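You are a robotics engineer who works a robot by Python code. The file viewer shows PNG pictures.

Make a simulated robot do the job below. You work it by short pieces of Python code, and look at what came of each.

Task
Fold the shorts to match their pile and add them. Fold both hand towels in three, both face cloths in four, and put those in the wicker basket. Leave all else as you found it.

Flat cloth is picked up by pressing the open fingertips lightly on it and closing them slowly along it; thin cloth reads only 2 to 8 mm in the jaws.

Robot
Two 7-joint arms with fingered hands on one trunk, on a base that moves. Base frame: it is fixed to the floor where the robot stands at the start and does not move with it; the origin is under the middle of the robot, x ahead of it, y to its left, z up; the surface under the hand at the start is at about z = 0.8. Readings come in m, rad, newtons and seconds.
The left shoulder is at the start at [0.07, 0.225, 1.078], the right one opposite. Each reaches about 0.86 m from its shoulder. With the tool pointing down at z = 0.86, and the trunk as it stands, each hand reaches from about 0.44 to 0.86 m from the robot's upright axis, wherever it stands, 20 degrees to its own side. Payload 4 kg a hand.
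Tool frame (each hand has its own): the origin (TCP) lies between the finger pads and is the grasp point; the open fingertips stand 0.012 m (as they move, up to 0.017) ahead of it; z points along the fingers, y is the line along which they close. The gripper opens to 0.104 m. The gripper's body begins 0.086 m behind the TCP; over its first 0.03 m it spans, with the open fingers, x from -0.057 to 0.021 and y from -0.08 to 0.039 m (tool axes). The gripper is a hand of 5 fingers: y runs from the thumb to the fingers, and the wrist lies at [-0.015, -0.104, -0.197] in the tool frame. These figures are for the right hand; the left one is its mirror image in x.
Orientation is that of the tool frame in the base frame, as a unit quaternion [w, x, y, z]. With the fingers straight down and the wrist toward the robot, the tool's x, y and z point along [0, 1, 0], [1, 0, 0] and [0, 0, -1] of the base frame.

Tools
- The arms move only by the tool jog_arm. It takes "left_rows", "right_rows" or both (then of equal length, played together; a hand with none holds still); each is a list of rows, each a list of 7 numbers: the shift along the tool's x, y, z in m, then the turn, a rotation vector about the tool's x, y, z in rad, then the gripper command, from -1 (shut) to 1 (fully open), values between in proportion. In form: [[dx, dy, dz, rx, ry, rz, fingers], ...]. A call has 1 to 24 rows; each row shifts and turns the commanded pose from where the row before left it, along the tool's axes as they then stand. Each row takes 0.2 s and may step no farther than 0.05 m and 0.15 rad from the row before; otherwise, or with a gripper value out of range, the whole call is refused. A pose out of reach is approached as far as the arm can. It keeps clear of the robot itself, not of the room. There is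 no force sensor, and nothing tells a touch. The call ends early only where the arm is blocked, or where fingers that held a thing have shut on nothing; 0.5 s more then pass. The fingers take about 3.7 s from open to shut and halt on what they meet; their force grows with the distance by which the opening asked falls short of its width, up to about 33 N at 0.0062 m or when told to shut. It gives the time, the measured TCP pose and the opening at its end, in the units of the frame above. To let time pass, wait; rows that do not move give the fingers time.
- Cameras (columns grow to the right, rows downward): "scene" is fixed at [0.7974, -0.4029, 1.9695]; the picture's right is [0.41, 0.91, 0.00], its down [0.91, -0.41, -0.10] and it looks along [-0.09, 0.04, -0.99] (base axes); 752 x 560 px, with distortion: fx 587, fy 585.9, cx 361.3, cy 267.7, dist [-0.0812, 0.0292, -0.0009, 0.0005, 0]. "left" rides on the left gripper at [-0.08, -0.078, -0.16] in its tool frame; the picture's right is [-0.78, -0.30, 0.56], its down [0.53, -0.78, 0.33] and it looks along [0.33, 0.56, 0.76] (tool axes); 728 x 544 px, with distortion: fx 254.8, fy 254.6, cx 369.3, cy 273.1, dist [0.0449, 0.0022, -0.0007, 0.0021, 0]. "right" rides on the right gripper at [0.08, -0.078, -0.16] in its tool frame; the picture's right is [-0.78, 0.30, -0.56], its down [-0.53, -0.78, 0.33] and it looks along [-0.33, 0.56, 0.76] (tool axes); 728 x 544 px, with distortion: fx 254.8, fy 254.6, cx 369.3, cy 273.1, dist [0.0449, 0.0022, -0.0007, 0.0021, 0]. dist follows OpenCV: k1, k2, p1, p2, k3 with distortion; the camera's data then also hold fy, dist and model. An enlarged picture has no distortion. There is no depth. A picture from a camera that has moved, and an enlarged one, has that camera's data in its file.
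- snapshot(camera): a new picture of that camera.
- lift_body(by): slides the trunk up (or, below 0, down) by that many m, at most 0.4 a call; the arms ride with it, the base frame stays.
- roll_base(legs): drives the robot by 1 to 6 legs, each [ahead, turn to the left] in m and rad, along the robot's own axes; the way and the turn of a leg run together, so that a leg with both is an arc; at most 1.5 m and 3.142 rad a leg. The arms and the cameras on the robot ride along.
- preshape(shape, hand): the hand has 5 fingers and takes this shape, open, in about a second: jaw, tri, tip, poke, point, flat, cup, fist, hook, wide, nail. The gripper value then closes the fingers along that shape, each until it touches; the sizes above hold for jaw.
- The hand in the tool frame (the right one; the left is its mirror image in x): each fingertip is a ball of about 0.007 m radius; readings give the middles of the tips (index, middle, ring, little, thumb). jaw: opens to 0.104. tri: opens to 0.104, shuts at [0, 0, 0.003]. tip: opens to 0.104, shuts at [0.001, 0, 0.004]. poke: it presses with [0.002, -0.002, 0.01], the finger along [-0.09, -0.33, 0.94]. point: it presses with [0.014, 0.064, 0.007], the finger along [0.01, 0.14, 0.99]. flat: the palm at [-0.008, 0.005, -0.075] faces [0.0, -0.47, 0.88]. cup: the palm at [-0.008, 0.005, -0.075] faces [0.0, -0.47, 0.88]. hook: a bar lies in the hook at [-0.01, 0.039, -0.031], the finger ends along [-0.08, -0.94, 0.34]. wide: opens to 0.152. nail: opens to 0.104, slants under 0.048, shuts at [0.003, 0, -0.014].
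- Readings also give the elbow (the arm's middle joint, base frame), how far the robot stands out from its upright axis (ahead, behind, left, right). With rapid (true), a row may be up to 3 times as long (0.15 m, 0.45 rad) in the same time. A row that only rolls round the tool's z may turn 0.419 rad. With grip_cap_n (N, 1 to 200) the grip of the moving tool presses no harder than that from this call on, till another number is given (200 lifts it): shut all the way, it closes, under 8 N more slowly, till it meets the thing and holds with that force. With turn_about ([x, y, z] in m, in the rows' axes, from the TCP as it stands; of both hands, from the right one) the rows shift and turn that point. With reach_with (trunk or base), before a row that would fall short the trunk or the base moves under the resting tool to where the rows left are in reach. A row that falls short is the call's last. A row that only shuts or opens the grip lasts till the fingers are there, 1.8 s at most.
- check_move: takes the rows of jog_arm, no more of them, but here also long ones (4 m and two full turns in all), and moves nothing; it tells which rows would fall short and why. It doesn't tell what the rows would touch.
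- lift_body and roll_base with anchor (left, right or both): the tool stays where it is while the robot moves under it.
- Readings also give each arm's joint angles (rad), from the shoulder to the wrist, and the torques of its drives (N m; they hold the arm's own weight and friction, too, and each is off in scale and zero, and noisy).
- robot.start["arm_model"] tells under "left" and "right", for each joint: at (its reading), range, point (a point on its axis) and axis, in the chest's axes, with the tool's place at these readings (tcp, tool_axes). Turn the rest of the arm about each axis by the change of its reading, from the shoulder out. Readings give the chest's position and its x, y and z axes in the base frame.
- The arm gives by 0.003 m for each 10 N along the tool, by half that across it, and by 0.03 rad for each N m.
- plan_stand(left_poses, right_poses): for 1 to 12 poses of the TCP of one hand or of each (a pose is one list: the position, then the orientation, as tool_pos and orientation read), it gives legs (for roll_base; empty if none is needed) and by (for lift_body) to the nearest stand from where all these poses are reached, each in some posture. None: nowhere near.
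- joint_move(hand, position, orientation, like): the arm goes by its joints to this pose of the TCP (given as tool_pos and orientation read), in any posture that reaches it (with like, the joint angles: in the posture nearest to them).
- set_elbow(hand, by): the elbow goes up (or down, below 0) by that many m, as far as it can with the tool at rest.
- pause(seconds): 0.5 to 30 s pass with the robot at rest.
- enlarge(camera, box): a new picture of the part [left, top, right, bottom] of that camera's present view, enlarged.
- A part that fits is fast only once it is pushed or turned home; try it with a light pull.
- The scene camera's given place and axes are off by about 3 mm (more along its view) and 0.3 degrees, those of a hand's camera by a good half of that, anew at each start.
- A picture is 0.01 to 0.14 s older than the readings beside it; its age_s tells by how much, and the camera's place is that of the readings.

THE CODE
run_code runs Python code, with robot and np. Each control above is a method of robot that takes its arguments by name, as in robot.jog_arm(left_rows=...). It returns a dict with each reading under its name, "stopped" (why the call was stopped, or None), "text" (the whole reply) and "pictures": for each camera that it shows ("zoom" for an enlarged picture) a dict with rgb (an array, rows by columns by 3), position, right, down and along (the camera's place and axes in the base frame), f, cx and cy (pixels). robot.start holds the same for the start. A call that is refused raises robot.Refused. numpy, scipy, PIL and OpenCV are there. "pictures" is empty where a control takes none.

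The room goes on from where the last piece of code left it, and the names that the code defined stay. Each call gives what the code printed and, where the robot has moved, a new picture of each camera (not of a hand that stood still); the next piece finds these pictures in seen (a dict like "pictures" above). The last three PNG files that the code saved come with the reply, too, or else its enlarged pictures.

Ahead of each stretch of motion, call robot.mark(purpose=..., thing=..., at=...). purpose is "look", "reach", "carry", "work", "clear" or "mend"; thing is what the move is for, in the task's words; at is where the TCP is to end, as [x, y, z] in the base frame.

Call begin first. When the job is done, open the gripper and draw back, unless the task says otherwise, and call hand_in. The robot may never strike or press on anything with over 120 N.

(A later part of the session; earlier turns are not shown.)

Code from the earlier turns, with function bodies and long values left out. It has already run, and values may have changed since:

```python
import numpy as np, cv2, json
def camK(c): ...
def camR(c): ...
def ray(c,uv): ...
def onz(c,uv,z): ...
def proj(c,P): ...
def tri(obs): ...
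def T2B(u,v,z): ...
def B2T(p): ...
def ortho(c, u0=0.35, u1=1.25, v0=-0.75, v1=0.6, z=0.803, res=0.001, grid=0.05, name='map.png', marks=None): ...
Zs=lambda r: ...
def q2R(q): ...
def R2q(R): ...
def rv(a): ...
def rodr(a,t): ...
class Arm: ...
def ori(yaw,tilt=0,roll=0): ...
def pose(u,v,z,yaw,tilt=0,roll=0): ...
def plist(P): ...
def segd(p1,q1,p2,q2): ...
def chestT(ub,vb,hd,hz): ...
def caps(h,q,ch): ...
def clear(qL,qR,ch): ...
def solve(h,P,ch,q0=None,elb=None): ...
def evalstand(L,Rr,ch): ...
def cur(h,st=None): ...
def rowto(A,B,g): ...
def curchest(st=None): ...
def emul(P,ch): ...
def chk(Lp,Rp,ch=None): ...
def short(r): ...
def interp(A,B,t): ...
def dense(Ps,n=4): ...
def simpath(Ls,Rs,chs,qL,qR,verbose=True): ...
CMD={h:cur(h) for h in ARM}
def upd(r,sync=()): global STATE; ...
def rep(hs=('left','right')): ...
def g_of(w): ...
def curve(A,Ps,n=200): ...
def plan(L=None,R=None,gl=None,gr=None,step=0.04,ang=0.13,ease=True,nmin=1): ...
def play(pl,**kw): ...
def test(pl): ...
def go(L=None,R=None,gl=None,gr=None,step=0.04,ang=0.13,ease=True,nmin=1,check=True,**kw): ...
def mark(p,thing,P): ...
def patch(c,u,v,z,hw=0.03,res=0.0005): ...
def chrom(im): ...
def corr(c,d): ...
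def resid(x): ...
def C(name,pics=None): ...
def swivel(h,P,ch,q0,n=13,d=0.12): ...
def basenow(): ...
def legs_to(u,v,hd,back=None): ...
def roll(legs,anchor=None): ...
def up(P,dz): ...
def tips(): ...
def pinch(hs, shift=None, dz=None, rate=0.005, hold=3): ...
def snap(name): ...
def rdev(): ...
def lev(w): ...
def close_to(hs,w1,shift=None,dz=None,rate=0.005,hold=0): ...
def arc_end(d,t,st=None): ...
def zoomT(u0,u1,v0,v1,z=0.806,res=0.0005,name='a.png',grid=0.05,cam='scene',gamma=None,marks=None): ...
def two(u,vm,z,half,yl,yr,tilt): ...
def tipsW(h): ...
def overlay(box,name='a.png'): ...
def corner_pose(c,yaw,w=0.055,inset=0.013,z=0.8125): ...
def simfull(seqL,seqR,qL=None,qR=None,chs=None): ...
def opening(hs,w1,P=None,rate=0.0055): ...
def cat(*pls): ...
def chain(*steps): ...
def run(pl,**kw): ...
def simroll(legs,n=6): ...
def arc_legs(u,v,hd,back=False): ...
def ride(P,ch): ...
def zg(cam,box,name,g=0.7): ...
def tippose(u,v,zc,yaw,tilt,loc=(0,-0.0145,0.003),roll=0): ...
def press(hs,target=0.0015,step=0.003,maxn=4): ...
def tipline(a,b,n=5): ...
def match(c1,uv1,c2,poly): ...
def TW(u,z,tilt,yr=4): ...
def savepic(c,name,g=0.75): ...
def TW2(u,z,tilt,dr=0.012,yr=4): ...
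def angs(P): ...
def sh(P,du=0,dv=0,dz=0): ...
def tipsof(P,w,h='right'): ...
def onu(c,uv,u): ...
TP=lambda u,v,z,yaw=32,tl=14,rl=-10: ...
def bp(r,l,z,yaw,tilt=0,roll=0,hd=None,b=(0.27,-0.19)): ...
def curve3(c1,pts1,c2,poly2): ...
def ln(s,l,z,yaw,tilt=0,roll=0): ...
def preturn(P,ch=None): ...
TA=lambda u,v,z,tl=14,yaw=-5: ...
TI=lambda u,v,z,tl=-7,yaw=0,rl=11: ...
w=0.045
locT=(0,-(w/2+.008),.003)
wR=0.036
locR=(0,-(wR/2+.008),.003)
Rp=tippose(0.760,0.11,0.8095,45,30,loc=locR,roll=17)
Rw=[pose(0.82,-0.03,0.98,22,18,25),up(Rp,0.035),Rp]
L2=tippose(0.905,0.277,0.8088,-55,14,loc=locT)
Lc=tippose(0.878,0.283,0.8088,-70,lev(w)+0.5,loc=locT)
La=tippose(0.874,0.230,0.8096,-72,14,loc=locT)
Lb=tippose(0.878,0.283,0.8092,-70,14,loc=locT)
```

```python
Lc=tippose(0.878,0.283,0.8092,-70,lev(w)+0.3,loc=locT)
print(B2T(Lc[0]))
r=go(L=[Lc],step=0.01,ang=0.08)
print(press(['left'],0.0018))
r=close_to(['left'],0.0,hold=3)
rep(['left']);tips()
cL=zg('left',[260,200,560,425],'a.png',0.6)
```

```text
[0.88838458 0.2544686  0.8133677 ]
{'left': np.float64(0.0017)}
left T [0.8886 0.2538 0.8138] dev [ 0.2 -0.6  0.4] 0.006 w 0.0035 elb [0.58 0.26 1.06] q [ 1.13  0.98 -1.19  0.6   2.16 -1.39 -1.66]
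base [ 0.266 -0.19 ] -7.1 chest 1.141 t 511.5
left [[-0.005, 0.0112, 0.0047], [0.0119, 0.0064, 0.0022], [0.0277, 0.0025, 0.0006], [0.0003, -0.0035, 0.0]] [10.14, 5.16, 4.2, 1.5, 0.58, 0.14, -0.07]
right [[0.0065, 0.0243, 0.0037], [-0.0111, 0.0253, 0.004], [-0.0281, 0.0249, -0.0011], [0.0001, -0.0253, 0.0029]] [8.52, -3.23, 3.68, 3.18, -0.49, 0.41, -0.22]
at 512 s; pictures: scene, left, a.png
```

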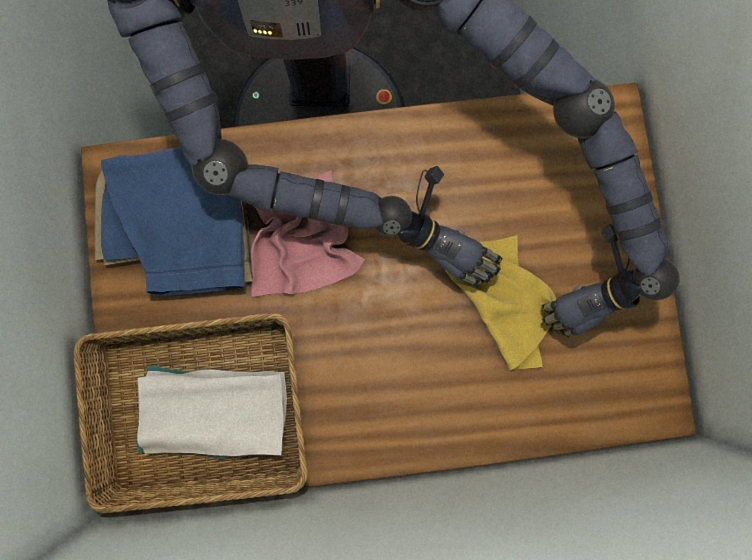

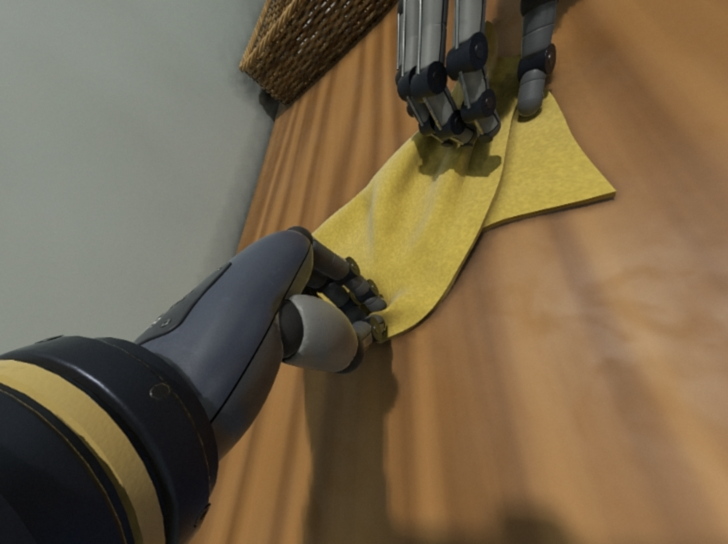

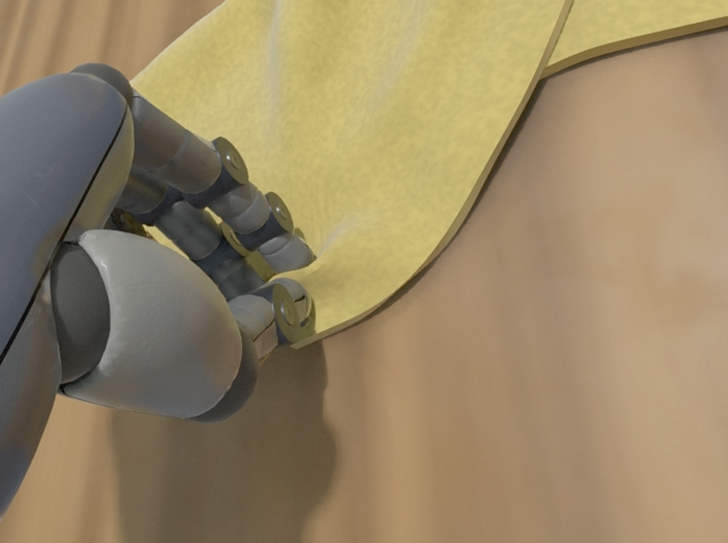

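```python
Lw=[pose(0.885,0.235,0.86,-68,6),pose(0.90,0.17,0.935,-62,10),pose(0.945,0.07,0.96,-55,12),pose(0.985,-0.01,0.905,-50,12),pose(1.0,-0.035,0.84,-48,10)]
Rw=[pose(0.765,0.10,0.865,42,28,17),pose(0.74,0.0,0.93,30,22,15),pose(0.73,-0.11,0.97,20,16,12),pose(0.73,-0.17,0.98,14,12,10),pose(0.73,-0.19,0.98,12,10,10)]
print(short(chk(Lw,Rw)));simfull(Lw,Rw)
```

```text
every row is in reach
left fingertips at the last pose, as n
0 err 0.0 arm/wall/body [0.1  0.09 0.19] eL [0.58 0.27 1.06] eR [ 0.59 -0.34  0.99] [ 1.1  1.  -1.2  0.6  2.2 -1.4 -1.7] [ 1.1 -0.3 -1.6  1.   0.3 -0.3  1.1]
1 err 0.0 arm/wall/body [0.1  0.1  0.19] eL [0.55 0.29 1.08] eR [ 0.6  -0.37  1.  ] [ 1.2  1.1 -1.2  0.9  2.2 -1.3 -1.5] [ 1.1 -0.2 -1.6  1.3  0.3 -0.5  1.2]
2 err 0.0 arm/wall/body [0.13 0.12 0.2 ] eL [0.54 0.3  1.1 ] eR [ 0.62 -0.45  1.02] [ 1.2  1.2 -1.2  1.2  2.1 -1.2 -1.1] [ 1.2  0.  -1.5  1.8  0.4 -1.   1.3]
3 err 0.0 arm/wall/body [0.17 0.12 0.19] eL [0.58 0.28 1.1 ] eR [ 0.61 -0.52  1.06] [ 1.3  1.  -1.2  1.3  2.  -1.  -0.8] [ 1.3  0.2 -1.4  2.1  0.5 -1.3  1.3]
4 err 0.0 arm/wall/body [0.18 0.09 0.19] eL [0.62 0.23 1.08] eR [ 0.6  -0.55  1.07] [ 1.3  0.8 -1.3  1.2  1.8 -0.8 -0.6] [ 1.3  0.3 -1.3  2.1  0.7 -1.5  1.4]
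5 err 0.0 arm/wall/body [0.17 0.07 0.19] eL [0.63 0.19 1.06] eR [ 0.6  -0.57  1.07] [ 1.2  0.7 -1.3  1.1  1.8 -0.7 -0.6] [ 1.3  0.4 -1.3  2.2  0.7 -1.5  1.4]
at 512 s; pictures: scene
```

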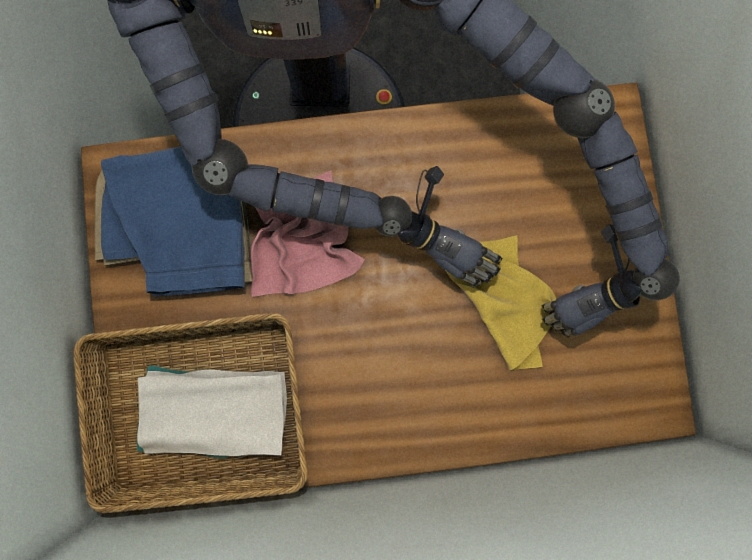

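```python
Rw=[pose(0.765,0.10,0.865,42,28,17),pose(0.74,0.02,0.92,32,22,15),pose(0.73,-0.06,0.95,24,16,12),pose(0.73,-0.11,0.96,18,12,10),pose(0.73,-0.13,0.96,16,10,10)]
mark('work','yellow face cloth',Lw[-1])
r=go(L=Lw[:4],R=Rw[:4],step=0.028,ang=0.1)
rep()
cS=zoomT(0.65,1.1,-0.15,0.35,res=0.0006,name='b.png',gamma=0.7)
```

```text
left T [ 0.9859 -0.0105  0.9048] dev [ 0.9 -0.5 -0.2] 0.005 w 0.0035 elb [0.62 0.23 1.09] q [ 1.34  0.84 -1.38  1.19  1.88 -0.77 -0.62]
right T [ 0.7303 -0.1109  0.96  ] dev [ 0.3 -0.9  0. ] 0.002 w 0.0357 elb [ 0.62 -0.51  1.06] q [ 1.31  0.19 -1.39  2.02  0.6  -1.42  1.35]
base [ 0.266 -0.19 ] -7.1 chest 1.141 t 515.0
at 515 s; pictures: scene, right, left, b.png
```

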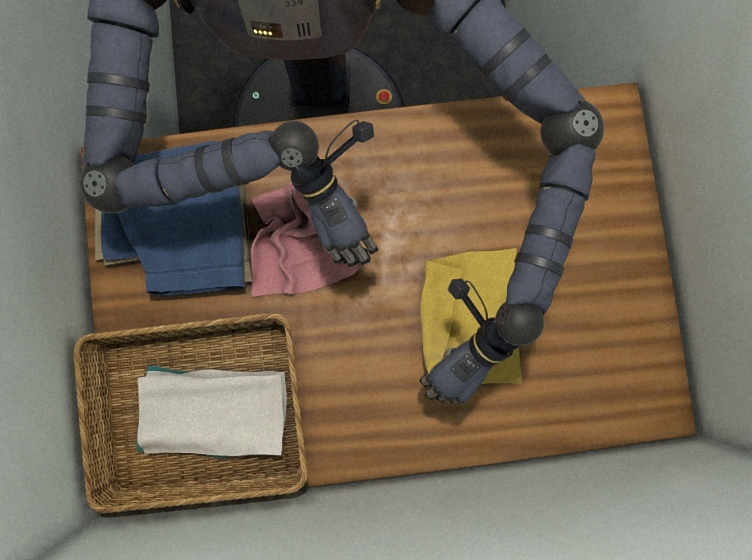

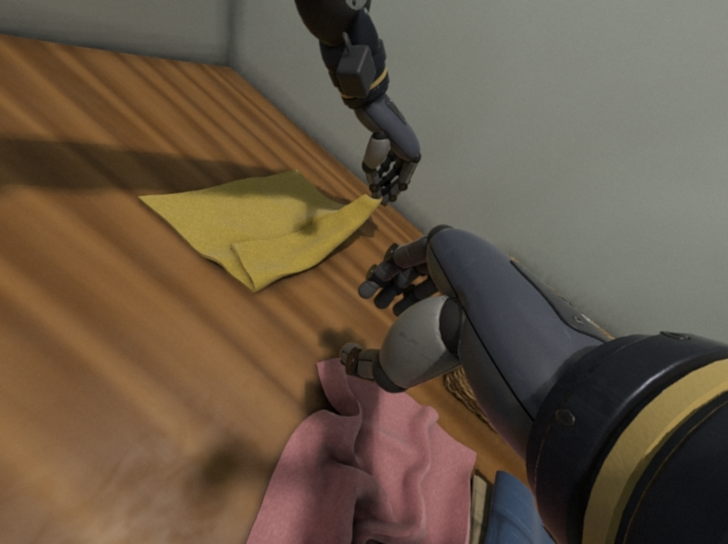

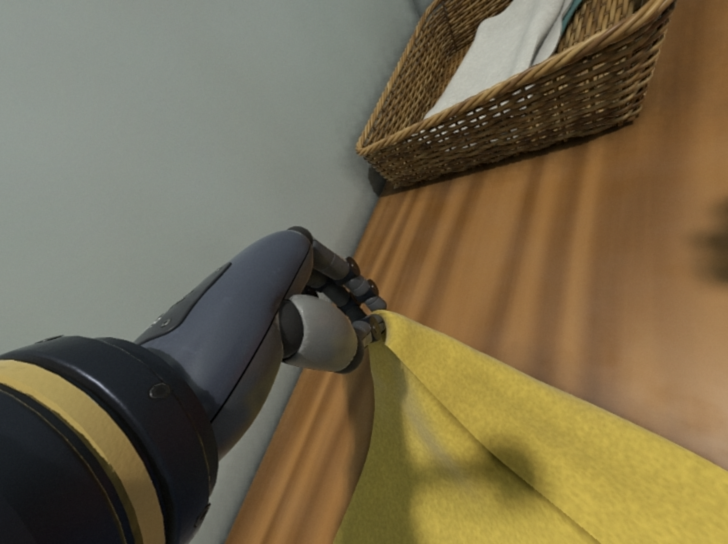

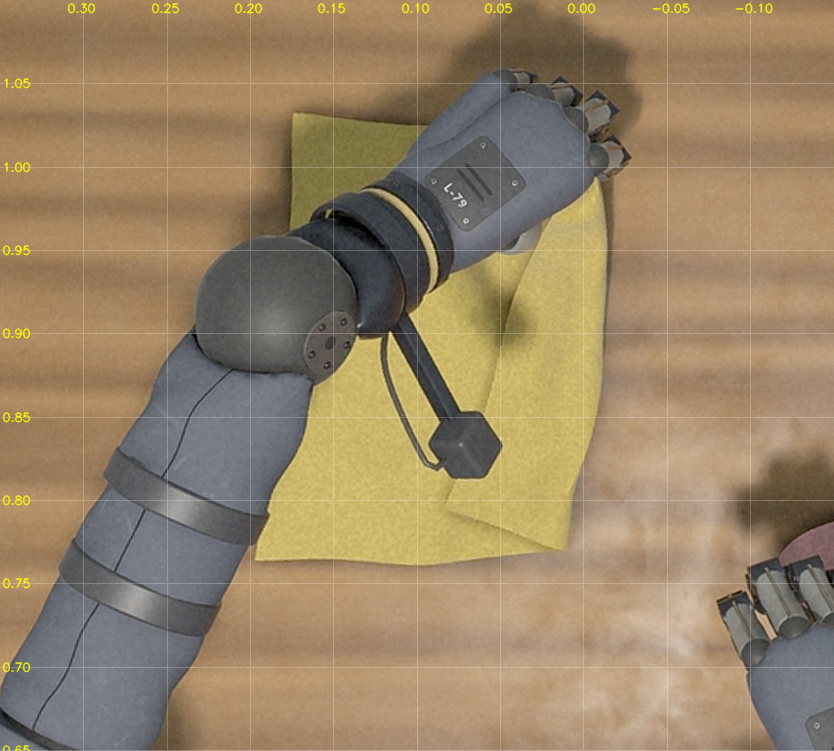

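```python
cR=zg('right',[200,170,400,320],'a.png',0.7);cL=snap('left');savepic(cL,'b.png',0.7)
cS=zoomT(0.73,1.05,-0.08,0.24,res=0.0004,name='c.png',gamma=0.9)
```

```text
at 515 s; pictures: a.png, b.png, c.png
```

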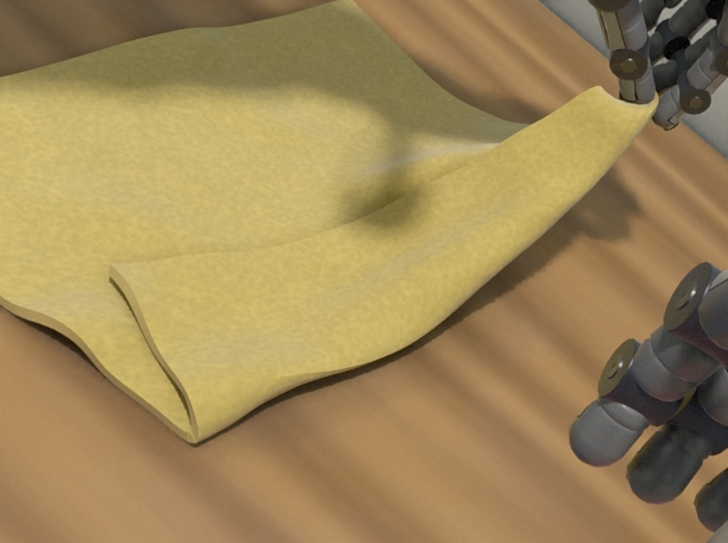

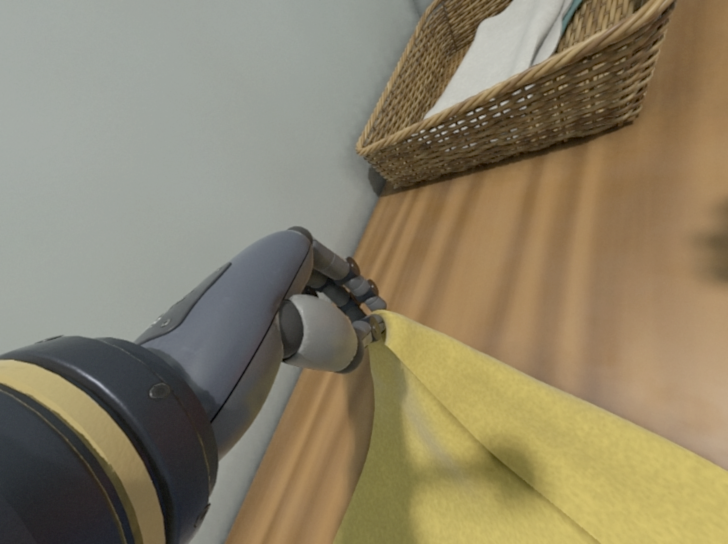

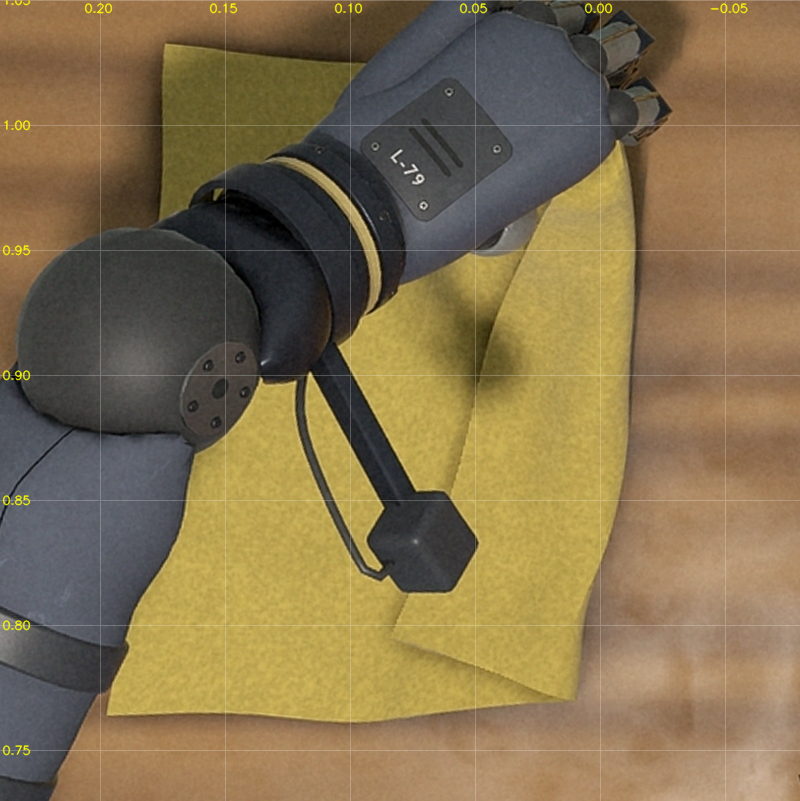

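```python
E1=pose(0.992,-0.05,0.86,-52,10);E2=pose(0.992,-0.07,0.822,-55,6);E3=pose(1.005,-0.11,0.822,-58,6);E4=pose(0.97,-0.07,0.90,-62,8)
print(short(chk([E1,E2,E3,E4],None)));simfull([E1,E2,E3,E4],[CMD['right']]*4)
mark('work','yellow face cloth',E2)
r=go(L=[E1,E2],step=0.02)
rep(['left'])
cR=zg('right',[130,150,470,405],'a.png',0.7)
```

```text
every row is in reach
left fingertips at the last pose, as n
0 err 0.0 arm/wall/body [0.13 0.14 0.19] eL [0.62 0.23 1.09] eR [ 0.62 -0.5   1.06] [ 1.3  0.8 -1.4  1.2  1.9 -0.8 -0.6] [ 1.3  0.2 -1.4  2.   0.6 -1.4  1.4]
1 err 0.0 arm/wall/body [0.1  0.14 0.19] eL [0.64 0.19 1.07] eR [ 0.62 -0.5   1.06] [ 1.3  0.7 -1.4  1.1  1.9 -0.7 -0.6] [ 1.3  0.2 -1.4  2.   0.6 -1.4  1.4]
2 err 0.0 arm/wall/body [0.09 0.14 0.19] eL [0.65 0.16 1.06] eR [ 0.62 -0.5   1.06] [ 1.3  0.6 -1.4  1.   1.9 -0.8 -0.7] [ 1.3  0.2 -1.4  2.   0.6 -1.4  1.4]
3 err 0.0 arm/wall/body [0.09 0.14 0.19] eL [0.67 0.12 1.06] eR [ 0.62 -0.5   1.06] [ 1.3  0.5 -1.4  0.8  1.9 -0.8 -0.8] [ 1.3  0.2 -1.4  2.   0.6 -1.4  1.4]
4 err 0.0 arm/wall/body [0.08 0.14 0.19] eL [0.64 0.19 1.09] eR [ 0.62 -0.5   1.06] [ 1.4  0.7 -1.4  1.1  1.9 -0.9 -0.7] [ 1.3  0.2 -1.4  2.   0.6 -1.4  1.4]
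left T [ 0.9921 -0.071   0.8216] dev [ 0.1 -1.  -0.4] 0.004 w 0.0032 elb [0.65 0.16 1.06] q [ 1.26  0.61 -1.39  0.96  1.83 -0.79 -0.71]
base [ 0.266 -0.19 ] -7.1 chest 1.141 t 517.0
at 517 s; pictures: scene, left, a.png
```

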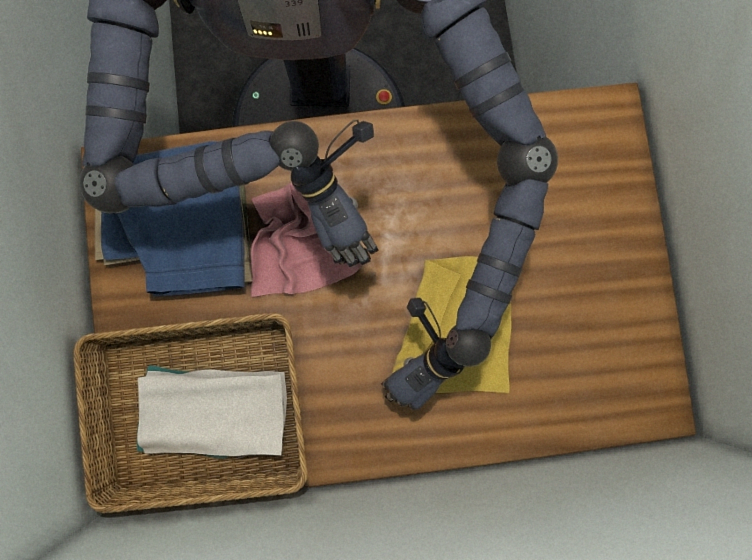

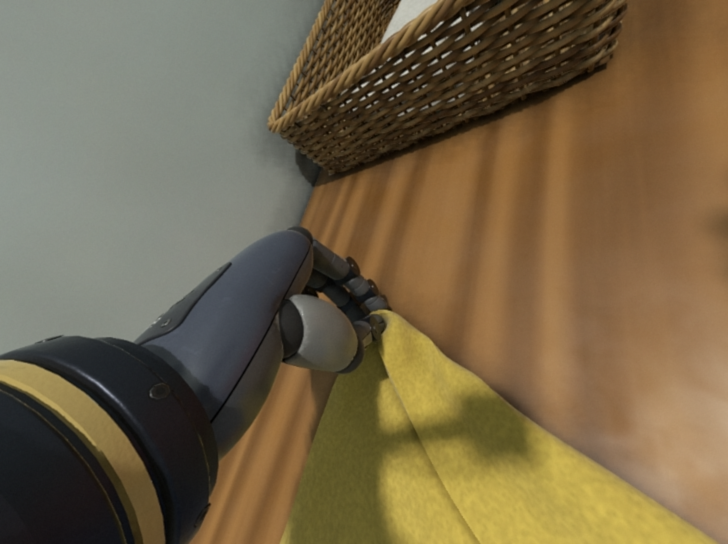

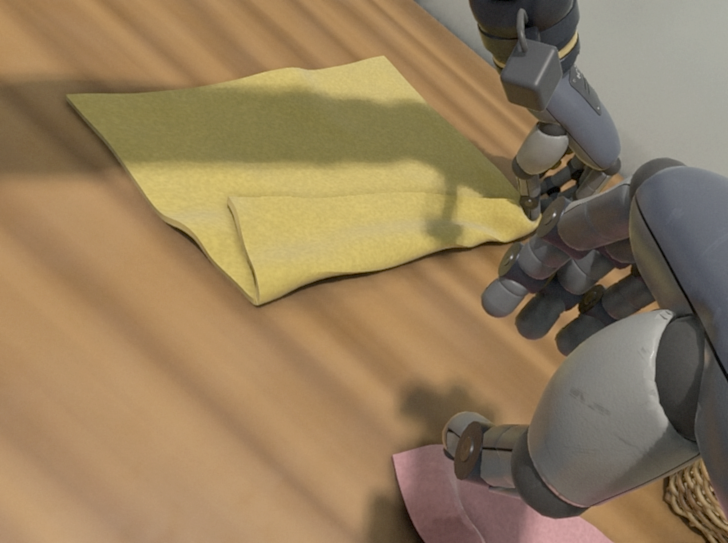

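```python
P=cur('left');th=B2T(P[0]+P[1]@np.array([0,-0.008,0.003]));print(th)
w=0.04;locT=(0,-(w/2+.008),.003)
S1=tippose(th[0],th[1]-0.005,0.8135,-60,16,loc=locT)
S2=tippose(th[0]-0.015,th[1]-0.05,0.8128,-65,20,loc=locT)
print(short(chk([S1,S2],None)));simfull([S1,S2],[CMD['right']]*2)
mark('work','yellow face cloth',S2)
r=run(chain(lambda:opening(['left'],w,{'left':S1}),lambda:plan(L=[S2],step=0.012)))
rep(['left'])
cR=zg('right',[130,150,470,405],'a.png',0.7)
cL=zg('left',[280,250,640,520],'b.png',0.7)
```

```text
[ 0.98768969 -0.06474425  0.81777858]
every row is in reach
left fingertips at the last pose, as n
0 err 0.0 arm/wall/body [0.09 0.14 0.19] eL [0.65 0.16 1.06] eR [ 0.62 -0.5   1.06] [ 1.3  0.6 -1.4  1.   1.8 -0.8 -0.7] [ 1.3  0.2 -1.4  2.   0.6 -1.4  1.4]
1 err 0.0 arm/wall/body [0.09 0.14 0.19] eL [0.65 0.15 1.03] eR [ 0.62 -0.5   1.06] [ 1.2  0.6 -1.2  0.9  2.  -0.8 -1. ] [ 1.3  0.2 -1.4  2.   0.6 -1.4  1.4]
2 err 0.0 arm/wall/body [0.07 0.14 0.19] eL [0.65 0.14 1.02] eR [ 0.62 -0.5   1.06] [ 1.1  0.5 -1.2  0.9  2.  -0.8 -1.1] [ 1.3  0.2 -1.4  2.   0.6 -1.4  1.4]
left T [ 0.9834 -0.1378  0.8262] dev [ 0.1 -0.2  1. ] 0.006 w 0.0386 elb [0.65 0.14 1.02] q [ 1.13  0.54 -1.21  0.94  2.03 -0.76 -1.08]
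base [ 0.266 -0.19 ] -7.1 chest 1.141 t 519.9
at 520 s; pictures: scene, left, a.png, b.png
```

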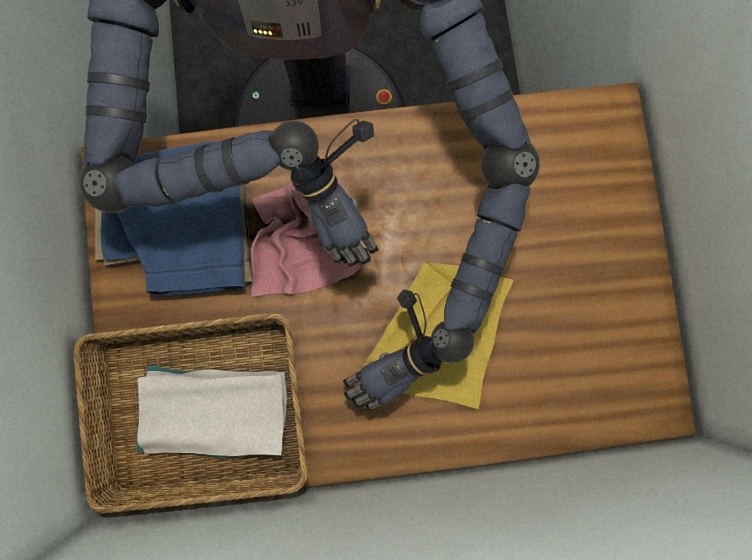

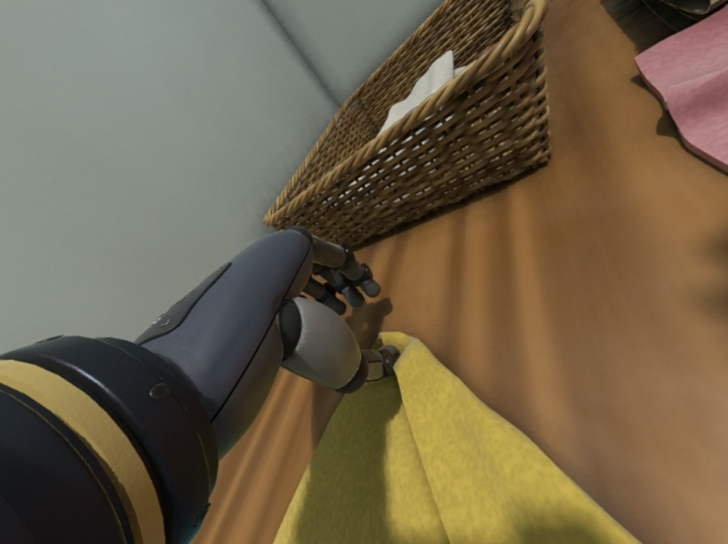

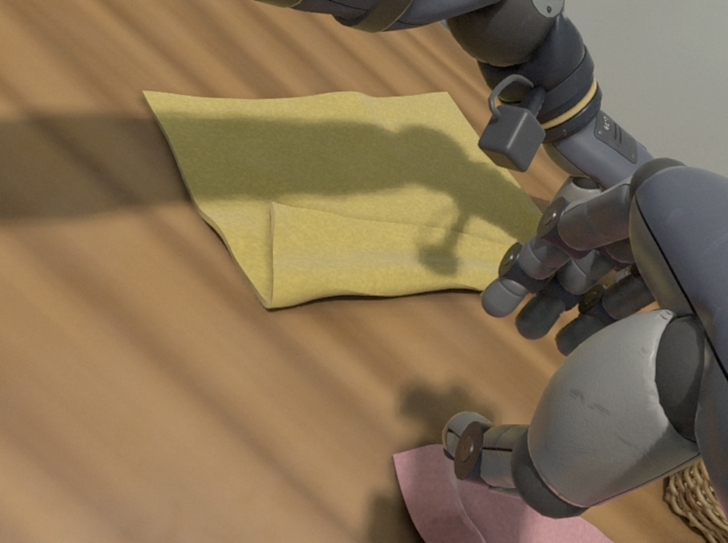

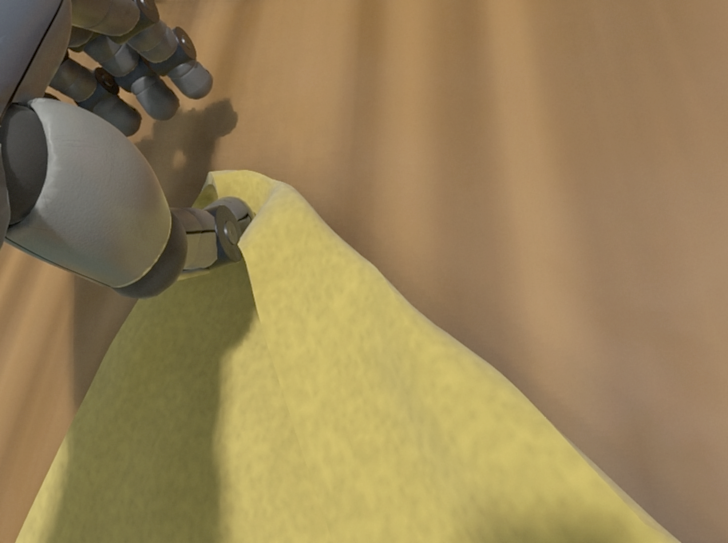

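```python
P=cur('left');th=B2T(P[0]+P[1]@np.array(locT));print(th)
S3=tippose(th[0]+0.002,th[1]+0.022,0.83,-66,18,loc=locT);S4=tippose(0.93,-0.02,0.89,-80,10,loc=locT)
print(short(chk([S3,S4],None)));simfull([S3,S4],[CMD['right']]*2)
mark('clear','yellow face cloth',S4)
r=go(L=[S3,S4],step=[0.015,0.03],gl=g_of(0.025))
rep(['left'])
cR=zg('right',[130,150,470,405],'a.png',0.7)
cS=zoomT(0.7,1.15,-0.25,0.25,res=0.0006,name='c.png',gamma=0.9)
```

```text
[ 0.97290293 -0.11484322  0.81381479]
every row is in reach
left fingertips at the last pose, as n
0 err 0.0 arm/wall/body [0.07 0.14 0.19] eL [0.65 0.15 1.02] eR [ 0.62 -0.5   1.06] [ 1.1  0.5 -1.2  0.9  2.  -0.8 -1.1] [ 1.3  0.2 -1.4  2.   0.6 -1.4  1.4]
1 err 0.0 arm/wall/body [0.07 0.14 0.19] eL [0.65 0.15 1.03] eR [ 0.62 -0.5   1.06] [ 1.2  0.6 -1.2  0.9  2.  -0.8 -1.1] [ 1.3  0.2 -1.4  2.   0.6 -1.4  1.4]
2 err 0.0 arm/wall/body [0.09 0.14 0.19] eL [0.64 0.2  1.07] eR [ 0.62 -0.5   1.06] [ 1.3  0.7 -1.2  1.1  2.  -1.2 -1.1] [ 1.3  0.2 -1.4  2.   0.6 -1.4  1.4]
left T [ 0.9352 -0.0474  0.8981] dev [ 0.5 -0.7  0.3] 0.007 w 0.0251 elb [0.63 0.2  1.07] q [ 1.28  0.74 -1.24  1.08  2.04 -1.16 -1.13]
base [ 0.266 -0.19 ] -7.1 chest 1.141 t 521.9
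at 522 s; pictures: scene, left, a.png, c.png
```

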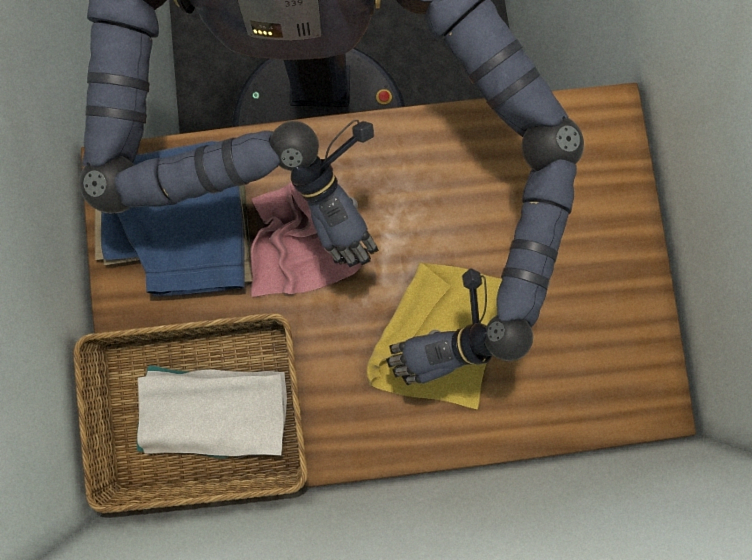

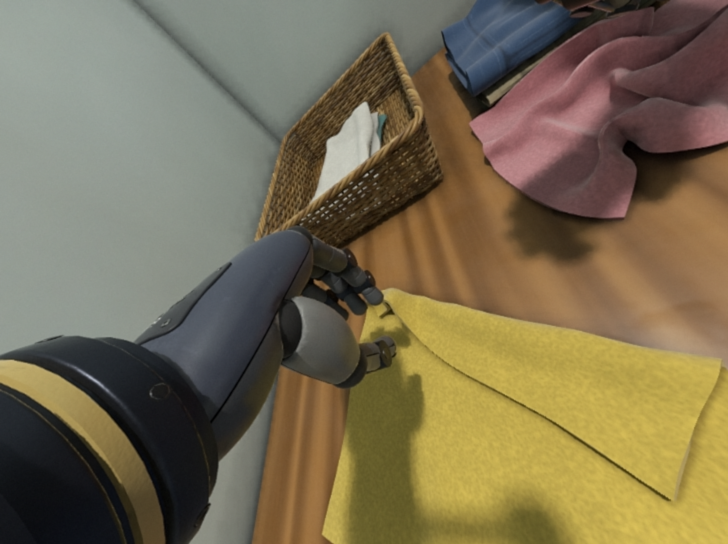

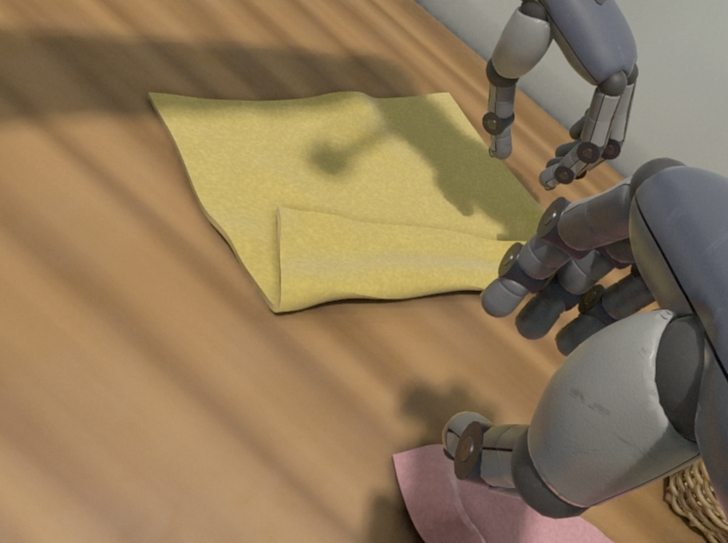

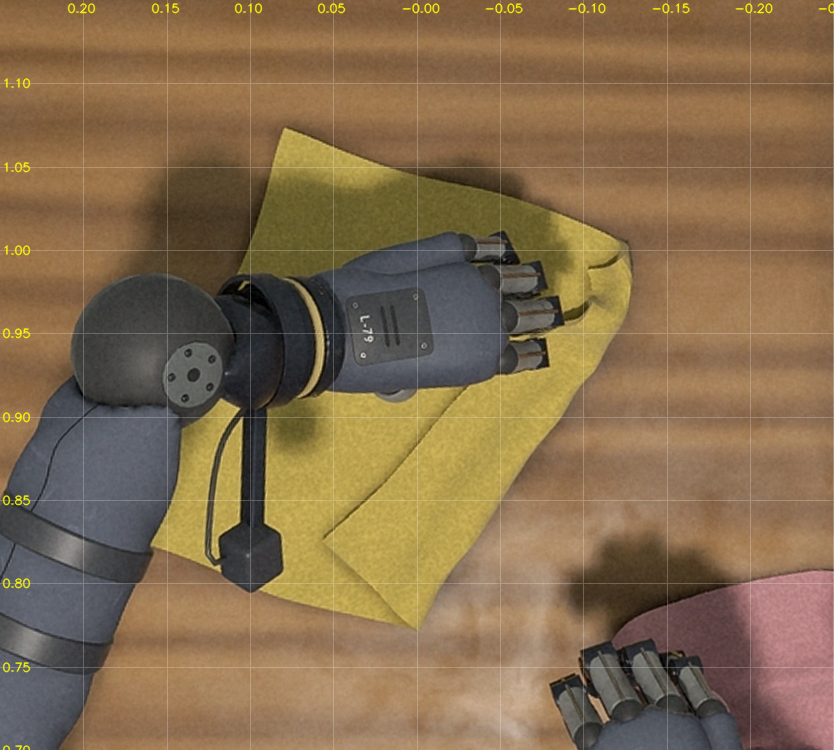

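```python
wL=0.075;wR=0.036;locR=(0,-(wR/2+.008),.003)
Lp=pose(0.938,0.087,0.8128,-25,lev(wL)+0.5)
Lw=[pose(0.94,0.04,0.88,-45,5),up(Lp,0.025),Lp]
R0=tippose(0.862,0.003,0.8135,50,14,loc=locR);R1=tippose(0.80,-0.105,0.8135,50,14,loc=locR)
Rw=[pose(0.78,-0.08,0.92,30,13,5),pose(0.83,-0.03,0.875,44,14,0),up(R0,0.015)]
print(short(chk(Lw,Rw+[R0,R1])))
simfull(Lw+[Lp,Lp],Rw+[R0,R1])
print(tipsof(Lp,wL,'left'),tipsof(R0,wR))
```

```text
Traceback (most recent call last):
  File "code209", line 6, in <module>
    print(short(chk(Lw,Rw+[R0,R1])))
                ~~~^^^^^^^^^^^^^^^
  File "code9", line 21, in chk
    return robot.check_move(**kw)
           ~~~~~~~~~~~~~~~~^^^^^^
Refused: give rows for one hand, or as many for the one as for the other
at 522 s; pictures: none, as the robot has not moved
```

```python
print(short(chk(Lw+[Lp,Lp],Rw+[R0,R1])))
simfull(Lw+[Lp,Lp],Rw+[R0,R1])
print(tipsof(Lp,wL,'left'),tipsof(R0,wR))
```

```text
every row is in reach
left fingertips at the last pose, as n
0 err 0.0 arm/wall/body [0.14 0.14 0.19] eL [0.63 0.2  1.07] eR [ 0.62 -0.5   1.06] [ 1.3  0.7 -1.2  1.1  2.  -1.2 -1.1] [ 1.3  0.2 -1.4  2.   0.6 -1.4  1.4]
1 err 0.0 arm/wall/body [0.09 0.14 0.2 ] eL [0.58 0.27 1.09] eR [ 0.62 -0.49  1.06] [ 1.3  1.  -1.4  1.4  1.7 -0.8 -0.4] [ 1.3  0.1 -1.5  1.8  0.6 -1.1  1.1]
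2 err 0.0 arm/wall/body [0.04 0.17 0.25] eL [0.57 0.28 1.09] eR [ 0.63 -0.44  1.05] [ 1.3  1.1 -1.5  1.4  1.4 -0.7  0.1] [ 1.3 -0.  -1.6  1.4  0.7 -0.8  0.7]
3 err 0.0 arm/wall/body [0.02 0.18 0.22] eL [0.57 0.28 1.08] eR [ 0.62 -0.35  1.05] [ 1.2  1.  -1.5  1.4  1.4 -0.7  0.1] [ 1.3 -0.3 -1.6  0.9  1.1 -0.6  0.3]
4 err 0.0 arm/wall/body [0.02 0.18 0.21] eL [0.57 0.28 1.08] eR [ 0.61 -0.35  1.04] [ 1.2  1.  -1.5  1.4  1.4 -0.7  0.1] [ 1.3 -0.3 -1.6  0.8  1.1 -0.5  0.3]
5 err 0.0 arm/wall/body [0.04 0.15 0.23] eL [0.57 0.28 1.08] eR [ 0.61 -0.49  1.04] [ 1.2  1.  -1.5  1.4  1.4 -0.7  0.1] [ 1.2  0.2 -1.6  1.5  0.8 -0.6  0.6]
{'thumb': [0.897, 0.106, 0.808], 'index': [0.976, 0.063, 0.81], 'mid': [0.983, 0.078, 0.81], 'ring': [0.991, 0.093, 0.814], 'cam': [0.829, 0.05, 0.97], 'wrist': [0.844, 0.147, 1.006]} {'thumb': [0.862, 0.003, 0.814], 'index': [0.889, 0.045, 0.825], 'mid': [0.902, 0.034, 0.825], 'ring': [0.915, 0.023, 0.829], 'cam': [0.743, -0.014, 0.959], 'wrist': [0.794, -0.102, 0.989]}
at 522 s; pictures: scene
```

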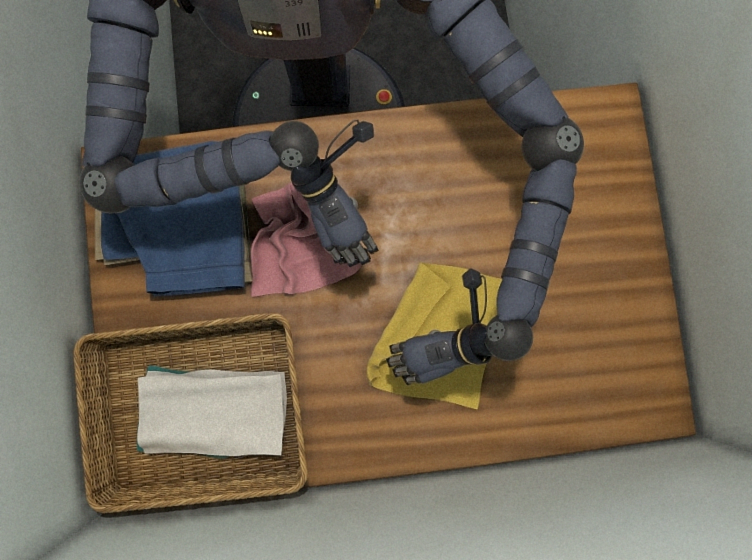

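```python
wR=0.024;locR=(0,-(wR/2+.008),.003)
R0=tippose(0.862,0.003,0.8135,48,20,loc=locR);R1=tippose(0.80,-0.105,0.8135,48,20,loc=locR)
Rw=[pose(0.77,-0.09,0.93,28,14,5),pose(0.82,-0.04,0.885,42,18,0),up(R0,0.015)]
print(short(chk(Lw+[Lp,Lp],Rw+[R0,R1])))
simfull(Lw+[Lp,Lp],Rw+[R0,R1])
mark('reach','yellow face cloth',R0)
r=go(L=Lw,R=Rw,gl=[g_of(0.06),g_of(wL),g_of(wL)],gr=g_of(wR),step=[0.03,0.025,0.015],ang=0.11)
print(press(['left'],0.002))
rep()
cR=zg('right',[250,250,550,475],'a.png',0.7)
print(proj(cR,[T2B(0.862,0.003,0.8075)]))
```

```text
every row is in reach
left fingertips at the last pose, as n
0 err 0.0 arm/wall/body [0.14 0.14 0.19] eL [0.63 0.2  1.07] eR [ 0.62 -0.5   1.06] [ 1.3  0.7 -1.2  1.1  2.  -1.2 -1.1] [ 1.3  0.2 -1.4  2.   0.6 -1.4  1.4]
1 err 0.0 arm/wall/body [0.1  0.14 0.2 ] eL [0.58 0.27 1.09] eR [ 0.62 -0.49  1.06] [ 1.3  1.  -1.4  1.4  1.7 -0.8 -0.4] [ 1.3  0.2 -1.5  1.8  0.6 -1.2  1.2]
2 err 0.0 arm/wall/body [0.05 0.15 0.24] eL [0.57 0.28 1.09] eR [ 0.62 -0.46  1.05] [ 1.3  1.1 -1.5  1.4  1.4 -0.7  0.1] [ 1.3  0.  -1.5  1.5  0.6 -0.8  0.9]
3 err 0.0 arm/wall/body [0.03 0.18 0.23] eL [0.57 0.28 1.08] eR [ 0.62 -0.38  1.04] [ 1.2  1.  -1.5  1.4  1.4 -0.7  0.1] [ 1.3 -0.2 -1.6  1.   0.8 -0.5  0.6]
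4 err 0.0 arm/wall/body [0.03 0.18 0.22] eL [0.57 0.28 1.08] eR [ 0.62 -0.38  1.04] [ 1.2  1.  -1.5  1.4  1.4 -0.7  0.1] [ 1.2 -0.2 -1.6  1.   0.8 -0.5  0.6]
5 err 0.0 arm/wall/body [0.05 0.13 0.24] eL [0.57 0.28 1.08] eR [ 0.6  -0.51  1.01] [ 1.2  1.  -1.5  1.4  1.4 -0.7  0.1] [ 1.2  0.2 -1.6  1.6  0.5 -0.6  0.8]
{'left': np.float64(0.0019)}
left T [0.939  0.0863 0.8147] dev [ 1.  -0.7  1.9] 0.004 w 0.0743 elb [0.57 0.27 1.08] q [ 1.26  1.03 -1.52  1.4   1.39 -0.65  0.09]
right T [0.8727 0.0156 0.8387] dev [-1.2 -0.7  0.5] 0.006 w 0.0232 elb [ 0.62 -0.38  1.04] q [ 1.27 -0.18 -1.64  1.02  0.82 -0.49  0.6 ]
base [ 0.266 -0.19 ] -7.1 chest 1.141 t 525.8
[[217.96226069 263.32846796]]
at 526 s; pictures: scene, right, left, a.png
```

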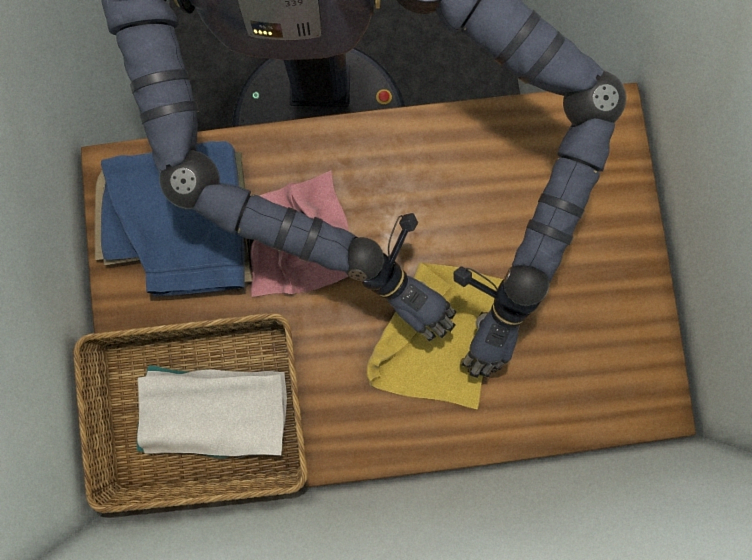

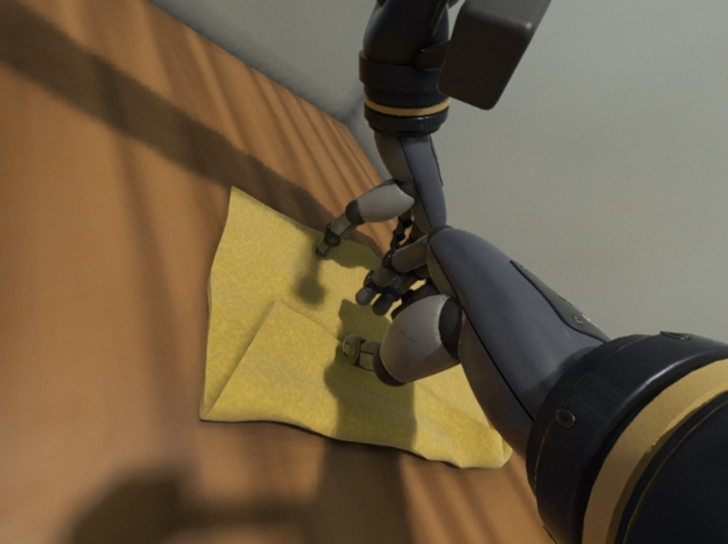

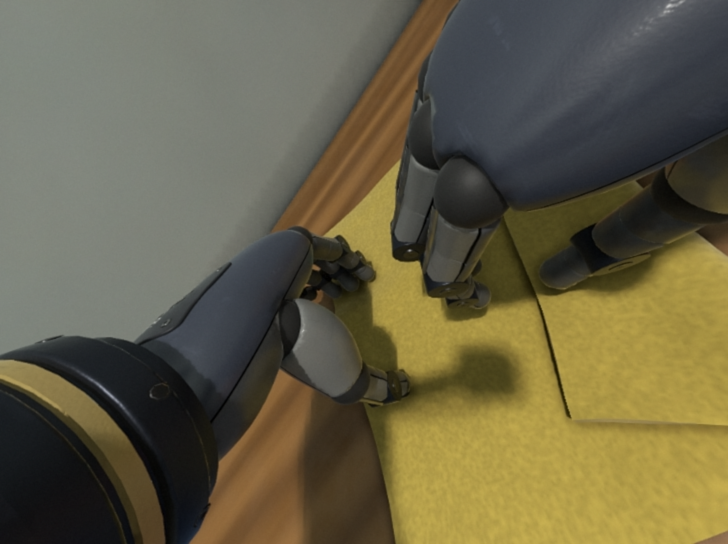

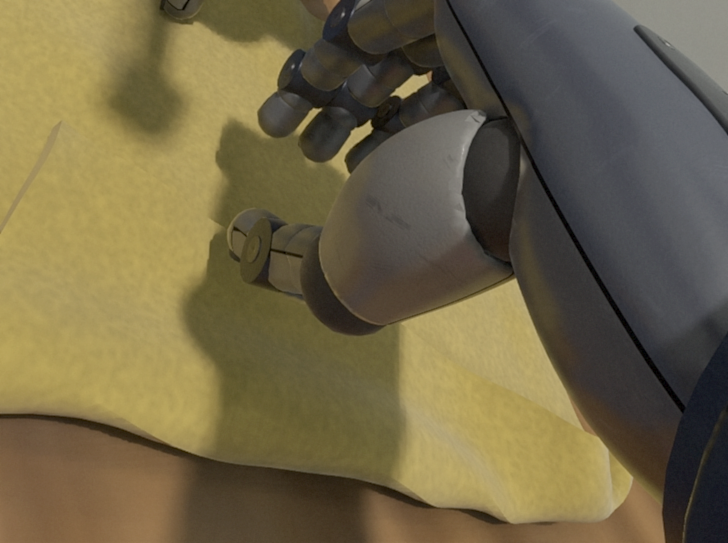

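```python
R0=tippose(0.863,0.005,0.8135,48,18,loc=locR)
mark('work','yellow face cloth',R1)
r=go(R=[R0],step=0.012,ease=False)
print(press(['right'],0.0008,step=0.002),B2T(CMD['right'][0]-R0[0]))
r=go(R=[sh(CMD['right'],-0.034,-0.059)],step=0.012)
rep()
```

```text
{'right': np.float64(0.0015)} [0. 0. 0.]
left T [0.9387 0.086  0.8145] dev [ 0.7 -1.   1.7] 0.004 w 0.0734 elb [0.57 0.27 1.08] q [ 1.26  1.03 -1.52  1.4   1.39 -0.65  0.1 ]
right T [ 0.8403 -0.0416  0.8235] dev [-0.8 -1.1  1. ] 0.004 w 0.0255 elb [ 0.61 -0.45  1.02] q [ 1.18  0.03 -1.56  1.32  0.67 -0.61  0.65]
base [ 0.266 -0.19 ] -7.1 chest 1.141 t 528.5
at 528 s; pictures: scene, right
```

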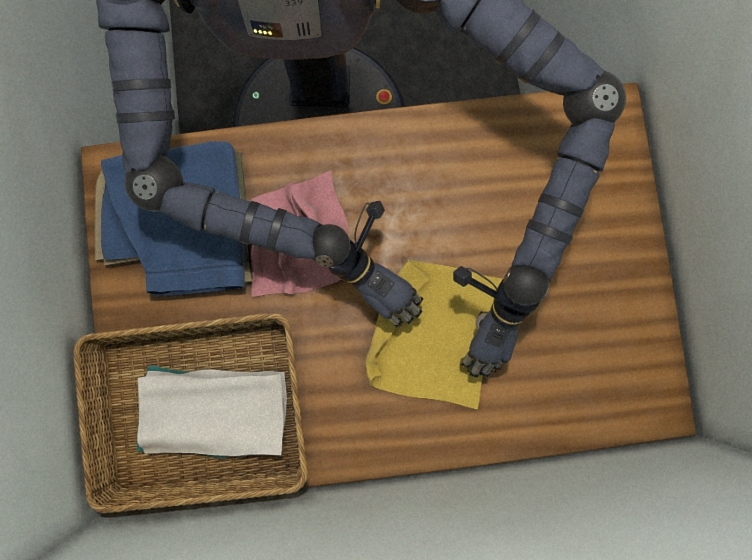

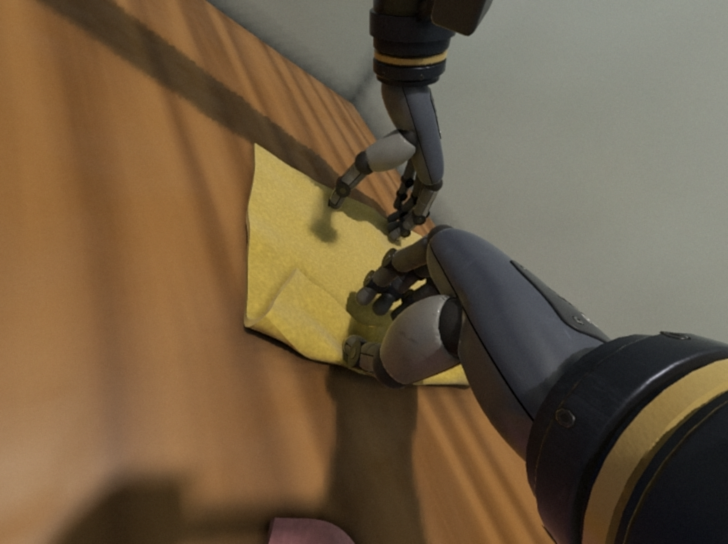

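```python
cR=zg('right',[220,250,480,445],'a.png',0.7)
r=go(R=[sh(CMD['right'],-0.022,-0.042,0.0003)],step=0.012)
rep(['right'])
cR=zg('right',[220,250,480,445],'b.png',0.7)
savepic(snap('left'),'c.png',0.7)
```

```text
right T [ 0.8183 -0.0834  0.823 ] dev [-0.8 -0.8  0.2] 0.004 w 0.0242 elb [ 0.6  -0.5   1.01] q [ 1.17  0.18 -1.57  1.52  0.61 -0.64  0.7 ]
base [ 0.266 -0.19 ] -7.1 chest 1.141 t 530.1
at 530 s; pictures: scene, right, left, a.png, b.png, c.png
```

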